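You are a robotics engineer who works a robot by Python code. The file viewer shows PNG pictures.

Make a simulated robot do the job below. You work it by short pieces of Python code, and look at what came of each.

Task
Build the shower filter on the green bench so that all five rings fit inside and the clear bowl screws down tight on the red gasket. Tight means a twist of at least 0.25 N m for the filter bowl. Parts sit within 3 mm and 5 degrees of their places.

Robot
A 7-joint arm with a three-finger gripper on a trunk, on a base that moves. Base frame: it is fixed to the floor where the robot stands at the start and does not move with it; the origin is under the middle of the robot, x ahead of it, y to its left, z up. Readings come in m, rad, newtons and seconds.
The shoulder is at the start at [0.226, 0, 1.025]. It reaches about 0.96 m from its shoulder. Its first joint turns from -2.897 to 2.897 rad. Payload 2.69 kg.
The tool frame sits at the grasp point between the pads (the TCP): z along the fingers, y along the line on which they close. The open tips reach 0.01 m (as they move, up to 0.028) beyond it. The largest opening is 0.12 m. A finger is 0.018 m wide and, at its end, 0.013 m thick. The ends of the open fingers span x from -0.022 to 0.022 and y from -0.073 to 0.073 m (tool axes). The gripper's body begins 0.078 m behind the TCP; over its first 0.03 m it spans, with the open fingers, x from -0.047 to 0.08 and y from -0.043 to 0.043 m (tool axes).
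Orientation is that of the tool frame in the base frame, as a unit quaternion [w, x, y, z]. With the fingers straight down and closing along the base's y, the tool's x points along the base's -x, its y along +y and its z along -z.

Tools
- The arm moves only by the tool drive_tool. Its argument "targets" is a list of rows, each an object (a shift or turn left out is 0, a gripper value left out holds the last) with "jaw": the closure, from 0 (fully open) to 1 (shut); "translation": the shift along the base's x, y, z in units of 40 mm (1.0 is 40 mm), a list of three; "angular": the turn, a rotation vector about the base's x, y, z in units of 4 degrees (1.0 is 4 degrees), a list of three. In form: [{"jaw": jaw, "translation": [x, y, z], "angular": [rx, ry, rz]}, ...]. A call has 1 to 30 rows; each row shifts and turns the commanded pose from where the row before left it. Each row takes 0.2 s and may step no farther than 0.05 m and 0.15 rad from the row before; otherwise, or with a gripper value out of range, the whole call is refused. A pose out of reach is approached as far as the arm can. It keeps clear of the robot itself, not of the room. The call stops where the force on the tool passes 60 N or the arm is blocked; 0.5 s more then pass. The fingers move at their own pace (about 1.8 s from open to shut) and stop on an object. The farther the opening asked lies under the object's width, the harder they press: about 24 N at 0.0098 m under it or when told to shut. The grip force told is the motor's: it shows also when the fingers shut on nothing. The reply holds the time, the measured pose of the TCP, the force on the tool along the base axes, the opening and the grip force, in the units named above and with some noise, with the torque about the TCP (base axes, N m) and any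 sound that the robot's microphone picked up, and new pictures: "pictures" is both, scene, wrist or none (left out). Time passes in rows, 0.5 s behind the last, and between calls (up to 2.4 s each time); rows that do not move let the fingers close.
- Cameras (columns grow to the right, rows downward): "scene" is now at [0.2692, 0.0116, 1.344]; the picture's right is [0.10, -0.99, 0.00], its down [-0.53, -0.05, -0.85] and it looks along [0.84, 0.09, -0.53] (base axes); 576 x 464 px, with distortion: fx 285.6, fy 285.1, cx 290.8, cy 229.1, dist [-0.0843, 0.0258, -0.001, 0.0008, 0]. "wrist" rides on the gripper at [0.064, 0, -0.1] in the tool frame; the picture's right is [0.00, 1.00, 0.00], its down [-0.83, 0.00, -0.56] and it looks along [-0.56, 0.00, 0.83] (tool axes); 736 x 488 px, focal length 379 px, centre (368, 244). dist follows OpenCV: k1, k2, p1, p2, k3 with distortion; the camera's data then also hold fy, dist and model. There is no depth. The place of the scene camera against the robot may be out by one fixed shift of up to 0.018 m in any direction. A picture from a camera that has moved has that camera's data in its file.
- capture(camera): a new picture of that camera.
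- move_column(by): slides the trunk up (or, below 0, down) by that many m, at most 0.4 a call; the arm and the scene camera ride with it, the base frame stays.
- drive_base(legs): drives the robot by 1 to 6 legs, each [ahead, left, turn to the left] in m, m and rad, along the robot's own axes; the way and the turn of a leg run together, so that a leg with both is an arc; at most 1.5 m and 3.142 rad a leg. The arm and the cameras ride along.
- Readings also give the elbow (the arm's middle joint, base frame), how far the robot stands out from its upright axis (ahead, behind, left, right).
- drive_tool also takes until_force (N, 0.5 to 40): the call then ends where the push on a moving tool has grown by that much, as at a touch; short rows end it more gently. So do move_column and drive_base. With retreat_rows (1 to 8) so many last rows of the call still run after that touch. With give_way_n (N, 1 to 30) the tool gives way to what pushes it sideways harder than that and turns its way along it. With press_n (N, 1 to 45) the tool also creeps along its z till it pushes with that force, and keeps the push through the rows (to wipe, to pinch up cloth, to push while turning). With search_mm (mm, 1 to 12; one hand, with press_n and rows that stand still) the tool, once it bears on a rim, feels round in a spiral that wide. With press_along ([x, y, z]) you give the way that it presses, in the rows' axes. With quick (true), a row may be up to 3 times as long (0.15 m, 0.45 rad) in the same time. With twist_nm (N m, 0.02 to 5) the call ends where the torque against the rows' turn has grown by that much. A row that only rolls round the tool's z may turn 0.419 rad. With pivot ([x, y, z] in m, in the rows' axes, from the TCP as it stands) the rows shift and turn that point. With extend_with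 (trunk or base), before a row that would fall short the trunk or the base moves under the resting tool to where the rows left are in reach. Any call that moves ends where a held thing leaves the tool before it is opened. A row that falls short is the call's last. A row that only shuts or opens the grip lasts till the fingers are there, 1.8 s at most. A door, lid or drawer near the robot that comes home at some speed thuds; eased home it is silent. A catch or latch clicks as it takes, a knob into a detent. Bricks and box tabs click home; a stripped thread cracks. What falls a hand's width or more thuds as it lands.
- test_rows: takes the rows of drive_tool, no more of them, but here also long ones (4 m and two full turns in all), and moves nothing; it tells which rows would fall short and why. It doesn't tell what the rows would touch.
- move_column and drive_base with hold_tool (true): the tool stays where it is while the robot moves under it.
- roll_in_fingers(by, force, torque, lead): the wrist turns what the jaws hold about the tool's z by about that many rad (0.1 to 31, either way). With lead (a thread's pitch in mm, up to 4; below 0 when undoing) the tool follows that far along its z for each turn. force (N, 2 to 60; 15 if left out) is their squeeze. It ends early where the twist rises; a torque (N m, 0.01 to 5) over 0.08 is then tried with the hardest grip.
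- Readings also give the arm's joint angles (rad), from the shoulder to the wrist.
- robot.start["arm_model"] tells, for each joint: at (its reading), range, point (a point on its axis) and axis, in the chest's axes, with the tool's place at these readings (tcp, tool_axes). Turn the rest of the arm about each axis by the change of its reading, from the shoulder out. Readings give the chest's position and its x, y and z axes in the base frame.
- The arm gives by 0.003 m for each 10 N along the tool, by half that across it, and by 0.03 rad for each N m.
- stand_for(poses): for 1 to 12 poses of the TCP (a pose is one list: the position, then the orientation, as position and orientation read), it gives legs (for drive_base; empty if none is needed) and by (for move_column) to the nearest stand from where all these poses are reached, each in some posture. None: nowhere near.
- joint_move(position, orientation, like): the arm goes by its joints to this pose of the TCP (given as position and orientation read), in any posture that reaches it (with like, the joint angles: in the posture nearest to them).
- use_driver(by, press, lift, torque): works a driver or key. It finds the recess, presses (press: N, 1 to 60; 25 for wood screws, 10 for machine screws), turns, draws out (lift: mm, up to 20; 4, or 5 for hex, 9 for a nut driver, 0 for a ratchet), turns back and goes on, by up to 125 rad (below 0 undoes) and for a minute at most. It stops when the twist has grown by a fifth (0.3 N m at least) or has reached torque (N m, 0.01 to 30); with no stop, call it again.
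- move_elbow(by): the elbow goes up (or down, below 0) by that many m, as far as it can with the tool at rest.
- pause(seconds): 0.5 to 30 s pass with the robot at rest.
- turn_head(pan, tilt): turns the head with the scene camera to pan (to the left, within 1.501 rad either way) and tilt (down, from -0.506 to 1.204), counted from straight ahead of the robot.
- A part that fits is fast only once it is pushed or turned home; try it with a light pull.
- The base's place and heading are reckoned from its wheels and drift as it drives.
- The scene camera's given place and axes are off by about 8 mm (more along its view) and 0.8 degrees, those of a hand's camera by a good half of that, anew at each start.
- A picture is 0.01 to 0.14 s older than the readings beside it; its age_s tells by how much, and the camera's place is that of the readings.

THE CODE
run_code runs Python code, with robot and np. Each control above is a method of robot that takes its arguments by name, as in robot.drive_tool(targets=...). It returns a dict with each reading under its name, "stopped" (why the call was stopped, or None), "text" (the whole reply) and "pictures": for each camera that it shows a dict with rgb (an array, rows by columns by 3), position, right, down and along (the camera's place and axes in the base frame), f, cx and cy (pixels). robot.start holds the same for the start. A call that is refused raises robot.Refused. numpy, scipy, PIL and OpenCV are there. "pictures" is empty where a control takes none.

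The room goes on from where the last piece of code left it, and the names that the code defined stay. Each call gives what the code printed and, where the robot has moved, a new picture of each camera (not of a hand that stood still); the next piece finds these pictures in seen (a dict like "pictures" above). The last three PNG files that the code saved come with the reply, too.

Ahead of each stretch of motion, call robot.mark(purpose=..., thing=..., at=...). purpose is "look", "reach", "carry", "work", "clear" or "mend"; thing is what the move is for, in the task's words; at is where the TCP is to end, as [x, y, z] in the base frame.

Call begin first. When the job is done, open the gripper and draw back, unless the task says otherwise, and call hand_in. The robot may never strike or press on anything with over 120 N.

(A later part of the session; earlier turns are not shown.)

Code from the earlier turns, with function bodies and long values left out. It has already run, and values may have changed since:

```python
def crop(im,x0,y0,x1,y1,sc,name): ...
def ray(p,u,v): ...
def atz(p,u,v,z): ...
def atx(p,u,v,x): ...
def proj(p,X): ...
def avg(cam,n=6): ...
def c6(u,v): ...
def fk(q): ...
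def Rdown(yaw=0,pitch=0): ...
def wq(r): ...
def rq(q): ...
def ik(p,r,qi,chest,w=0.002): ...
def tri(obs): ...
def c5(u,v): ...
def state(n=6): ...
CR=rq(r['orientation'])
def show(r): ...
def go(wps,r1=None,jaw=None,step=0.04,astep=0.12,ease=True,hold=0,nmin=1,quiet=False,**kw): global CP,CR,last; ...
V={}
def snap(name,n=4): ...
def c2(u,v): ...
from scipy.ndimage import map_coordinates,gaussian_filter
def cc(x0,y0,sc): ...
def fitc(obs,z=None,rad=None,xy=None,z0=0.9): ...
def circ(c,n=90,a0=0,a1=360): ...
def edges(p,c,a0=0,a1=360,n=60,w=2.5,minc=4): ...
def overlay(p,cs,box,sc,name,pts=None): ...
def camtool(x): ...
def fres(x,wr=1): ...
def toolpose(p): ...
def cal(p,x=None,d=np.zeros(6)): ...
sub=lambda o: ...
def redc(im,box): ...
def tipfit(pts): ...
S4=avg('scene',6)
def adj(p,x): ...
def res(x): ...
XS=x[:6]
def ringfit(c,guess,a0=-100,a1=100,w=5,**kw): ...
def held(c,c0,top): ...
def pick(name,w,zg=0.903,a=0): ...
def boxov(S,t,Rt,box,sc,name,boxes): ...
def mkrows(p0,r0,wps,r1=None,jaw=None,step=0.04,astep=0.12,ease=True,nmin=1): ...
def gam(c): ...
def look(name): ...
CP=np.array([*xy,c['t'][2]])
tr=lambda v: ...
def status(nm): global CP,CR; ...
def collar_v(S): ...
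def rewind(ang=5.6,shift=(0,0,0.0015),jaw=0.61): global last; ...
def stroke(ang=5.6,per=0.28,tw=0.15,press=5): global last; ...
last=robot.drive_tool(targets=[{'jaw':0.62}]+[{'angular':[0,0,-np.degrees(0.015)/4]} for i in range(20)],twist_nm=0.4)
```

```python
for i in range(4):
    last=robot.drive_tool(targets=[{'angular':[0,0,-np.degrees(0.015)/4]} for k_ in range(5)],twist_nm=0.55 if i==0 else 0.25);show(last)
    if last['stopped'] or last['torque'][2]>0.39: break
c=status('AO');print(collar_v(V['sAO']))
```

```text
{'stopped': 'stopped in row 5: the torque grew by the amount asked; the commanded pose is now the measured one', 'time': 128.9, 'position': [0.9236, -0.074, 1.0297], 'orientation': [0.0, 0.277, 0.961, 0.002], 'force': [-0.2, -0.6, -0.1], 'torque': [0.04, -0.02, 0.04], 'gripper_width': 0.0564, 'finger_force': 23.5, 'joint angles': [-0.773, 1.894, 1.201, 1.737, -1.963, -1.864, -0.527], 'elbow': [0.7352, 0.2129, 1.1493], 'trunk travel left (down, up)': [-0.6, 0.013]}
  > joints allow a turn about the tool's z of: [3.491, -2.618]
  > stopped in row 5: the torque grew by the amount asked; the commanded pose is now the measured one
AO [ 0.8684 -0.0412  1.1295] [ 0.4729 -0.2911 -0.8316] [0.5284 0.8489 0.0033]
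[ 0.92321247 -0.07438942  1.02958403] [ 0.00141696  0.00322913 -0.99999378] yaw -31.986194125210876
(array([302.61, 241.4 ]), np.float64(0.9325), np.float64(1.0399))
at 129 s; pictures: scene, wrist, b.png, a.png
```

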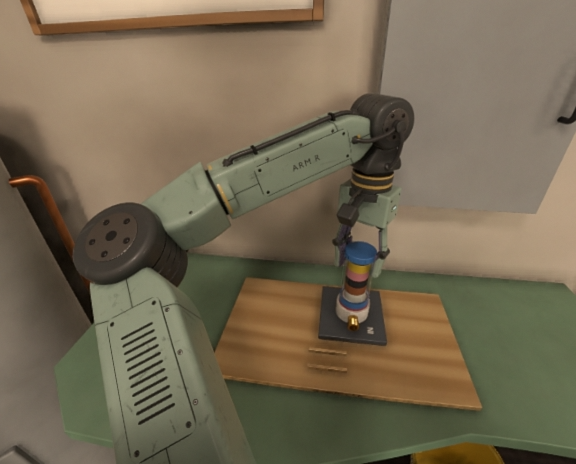

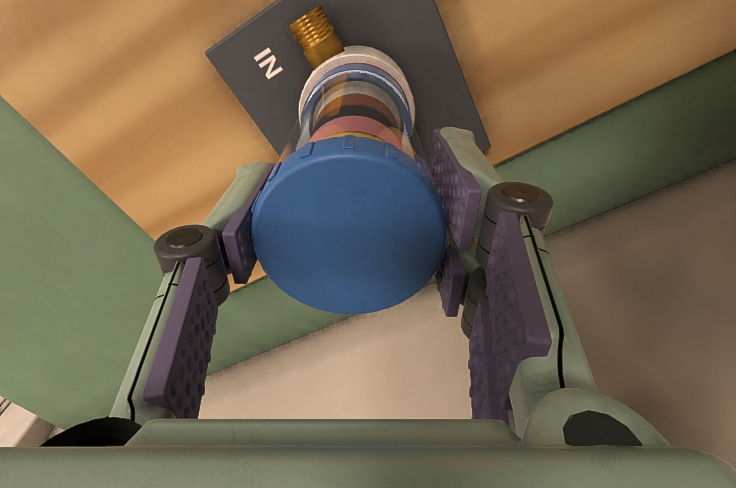

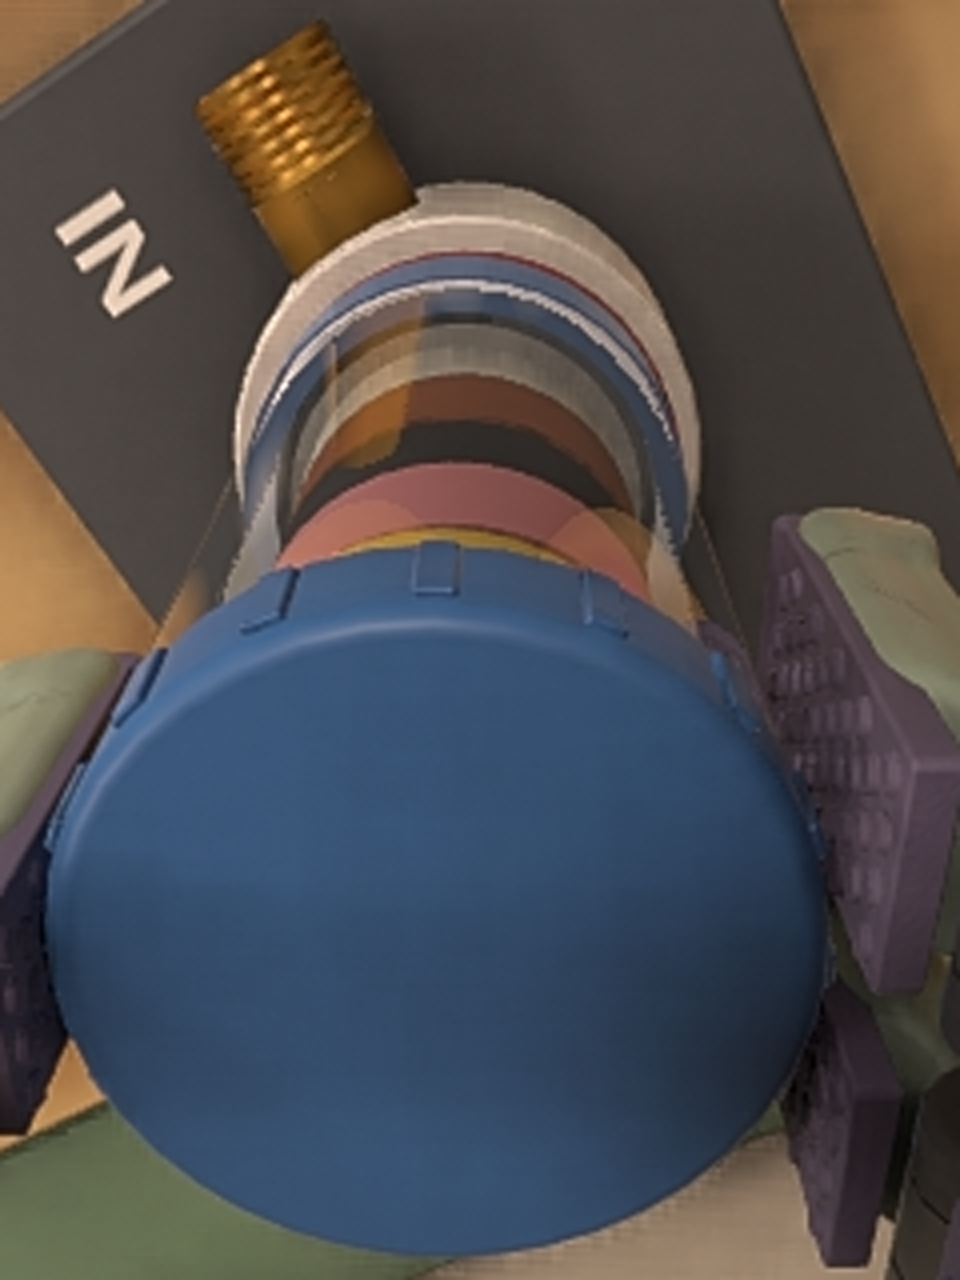

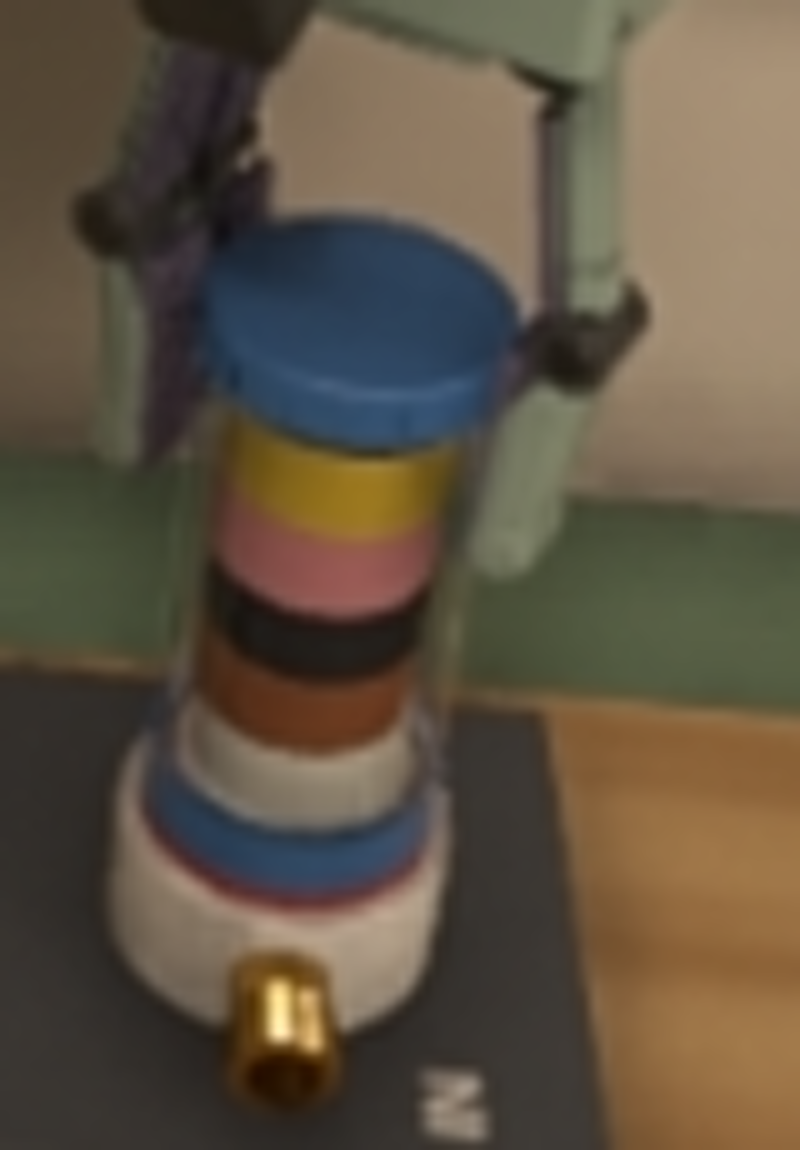

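```python
cW=cal(V['W']);k7=cc(0,0,7)
ax=fitc([(cW,k7([(1113,10),(1115,150),(1095,330),(1040,480),(940,620),(770,710),(560,740),(350,720)]))],z=0.9136,rad=0.033);print('axis',ax);a_=ax[0][:2]
print('neck top',fitc([(cW,k7([(565,10),(574,150),(562,290),(510,410),(410,515),(260,580),(150,590)]))],xy=a_,rad=0.0228,z0=.93))
gt=fitc([(cW,k7([(936,10),(946,150),(930,300),(880,440),(790,570),(650,660),(450,698),(250,680)]))],rad=0.03,z=0.9176);print('gasket top',gt)
print('gasket bottom',fitc([(cW,k7([(1002,10),(1007,150),(993,300),(950,420),(880,530)]))],xy=gt[0][:2],rad=0.03,z0=.91))
Sx=avg('scene',16);sa=adj(Sx,XS)
def prof(S):
    sa=adj(S,XS);zs=np.arange(0.900,0.945,0.001);out=[]
    for z in zs:
        U=proj(sa,circ([0.9232,-0.074,z,0.029],15,150,190))
        out.append([map_coordinates(S['rgb'][...,k_].astype(float),[U[:,1],U[:,0]],order=3).mean() for k_ in range(3)])
    return zs,np.array(out)
import matplotlib;matplotlib.use('Agg')
import matplotlib.pyplot as plt
fig,axs=plt.subplots(2,1,figsize=(11,10))
for nm,S_ in [('nobowl',S4),('AI',V['sAI']),('AJ',V['sAJ']),('AL',V['sAL']),('AM0',V['sAM0']),('now',Sx)]:
    zs,o_=prof(S_);axs[0].plot(zs,o_[:,0]-o_[:,1],label=nm);axs[1].plot(zs,o_[:,1],label=nm)
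for a in axs:a.grid();a.legend()
plt.savefig('a.png')
```

```text
axis (array([ 0.9249, -0.0739,  0.9136,  0.033 ]), 0.16)
neck top (array([ 0.9249, -0.0739,  0.9306,  0.0228]), 0.11)
gasket top (array([ 0.9262, -0.0751,  0.9176,  0.03  ]), 0.12)
gasket bottom (array([ 0.9262, -0.0751,  0.9123,  0.03  ]), 0.08)
Traceback (most recent call last):
  File "code56", line 14, in <module>
    import matplotlib;matplotlib.use('Agg')
    ^^^^^^^^^^^^^^^^^
ModuleNotFoundError: No module named 'matplotlib'
at 129 s; pictures: none, as the robot has not moved
```

```python
robot.mark(purpose="clear",thing="clear bowl",at=[0.82,-0.03,1.08])
last=robot.drive_tool(targets=[{'jaw':0.42}])
wps=[CP+[-0.003,0.001,0.035],[0.89,-0.058,1.082],[0.82,-0.03,1.08]]
t=robot.test_rows(targets=mkrows(CP,CR,wps,None,0.0,0.025))['text'];print(t);assert t.startswith('every')
go(wps,jaw=0.0,step=0.025)
p=snap('END');c=cal(p);u=proj(c,[0.9232,-0.074,0.96])[0].astype(int);print(u)
crop(p['rgb'],max(u[0]-120,0),max(u[1]-130,0),u[0]+120,min(u[1]+150,488),4,'b.png')
Sx=avg('scene',8);crop(Sx['rgb'],300,220,420,350,8,'a.png');print(collar_v(Sx))
```

```text
every row is in reach
{'stopped': None, 'time': 131.5, 'position': [0.8194, -0.0311, 1.0799], 'orientation': [0.001, 0.277, 0.961, 0.001], 'force': [0.0, 0.8, 0.5], 'torque': [0.0, 0.0, -0.02], 'gripper_width': 0.1195, 'finger_force': 0.1, 'joint angles': [-1.007, 1.923, 0.956, 1.972, -2.171, -1.943, -0.639], 'elbow': [0.6727, 0.2623, 1.1665], 'trunk travel left (down, up)': [-0.6, 0.013]}
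  > joints allow a turn about the tool's z of: [3.665, -2.443]
cmd [ 0.82 -0.03  1.08] err [-0.0006 -0.0011 -0.0001]
END [0.7656 0.0042 1.1803] [ 0.4779 -0.2899 -0.8292] [0.525  0.8511 0.005 ]
[381 268]
(array([302.42, 241.18]), np.float64(0.9327), np.float64(1.0401))
at 132 s; pictures: scene, wrist, b.png, a.png
```

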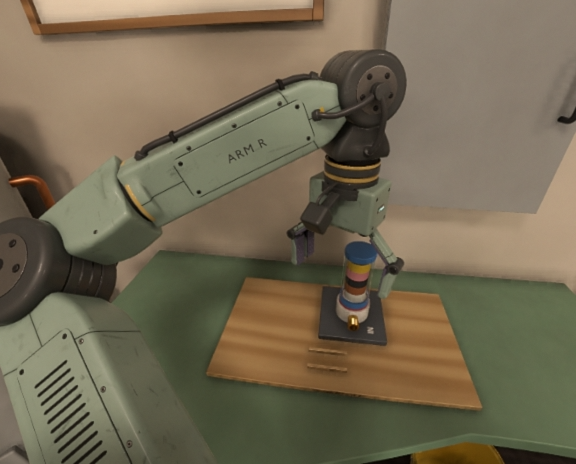

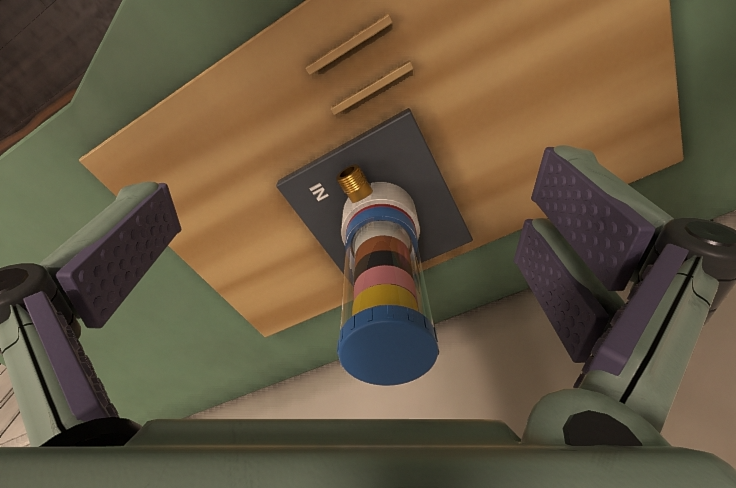

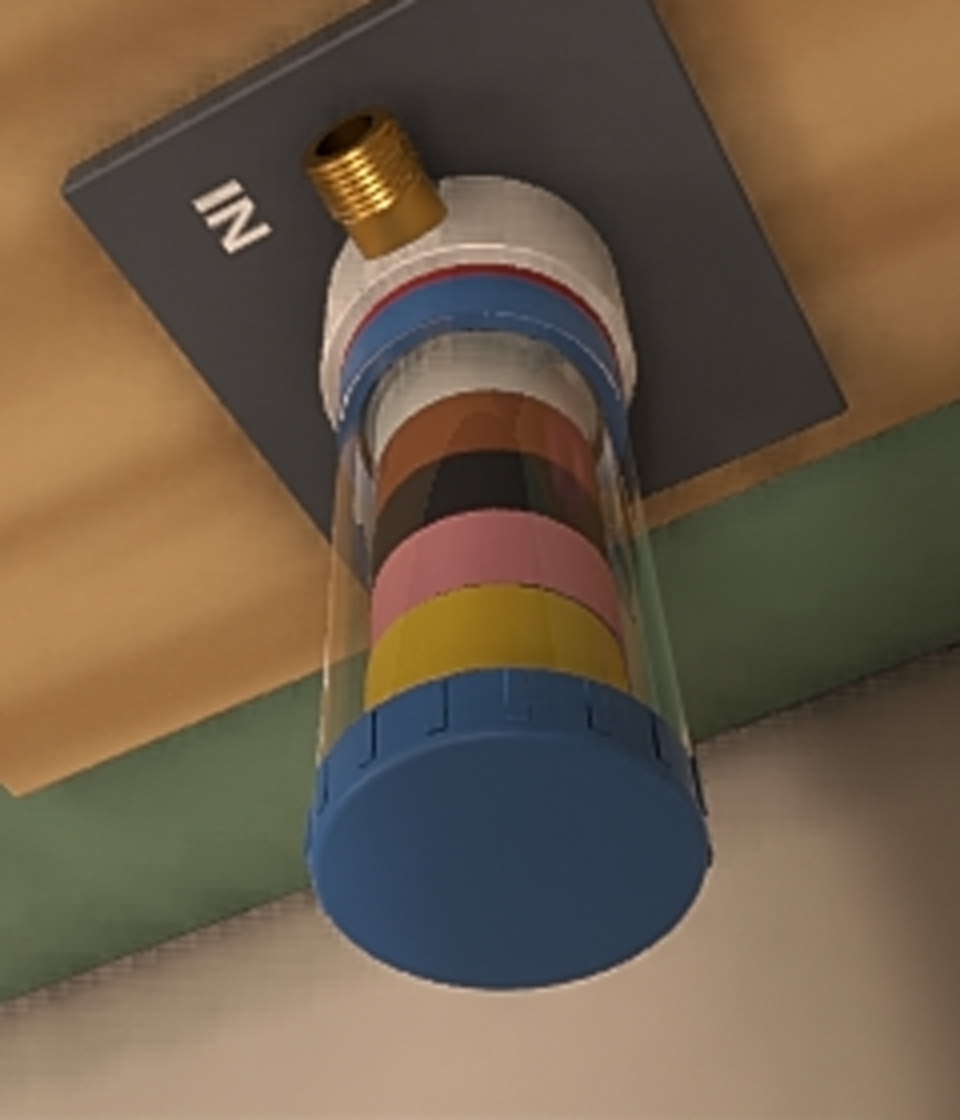

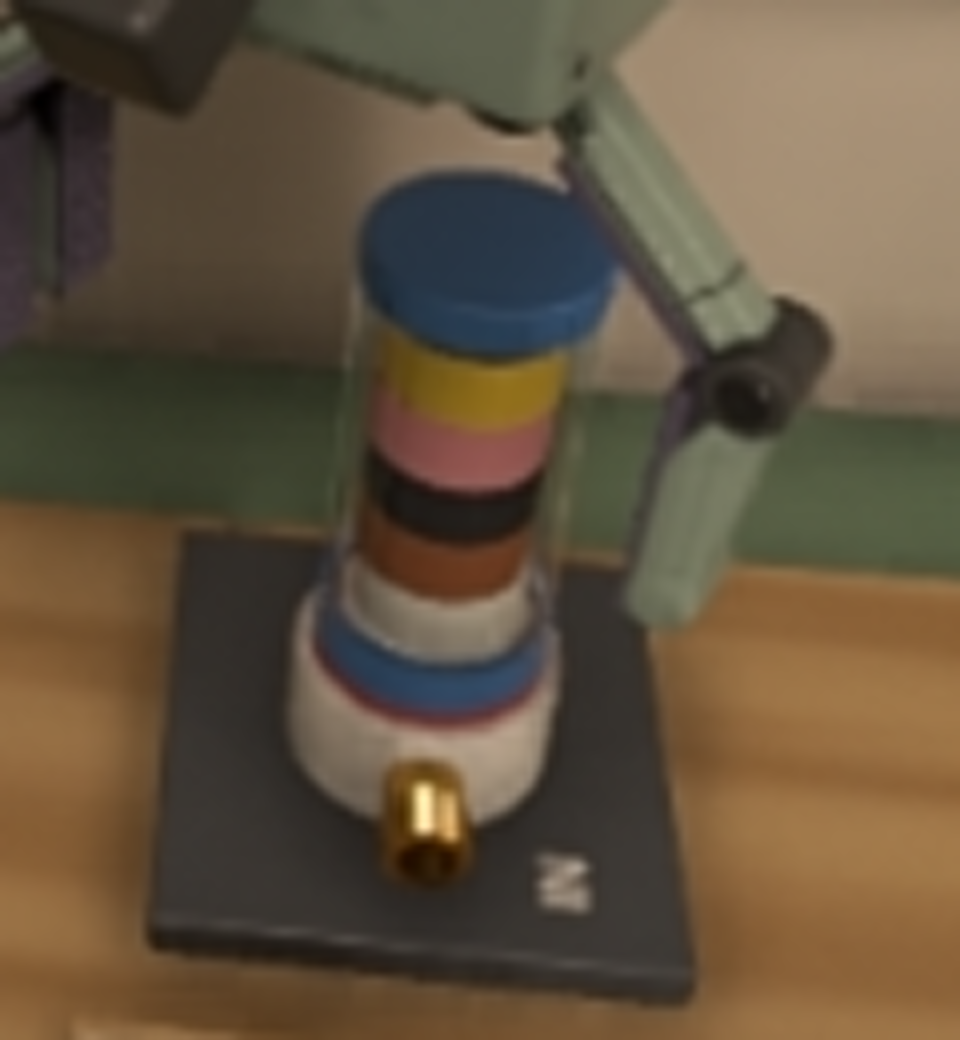

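Request:
hand_in()

```text
Handed in.
```

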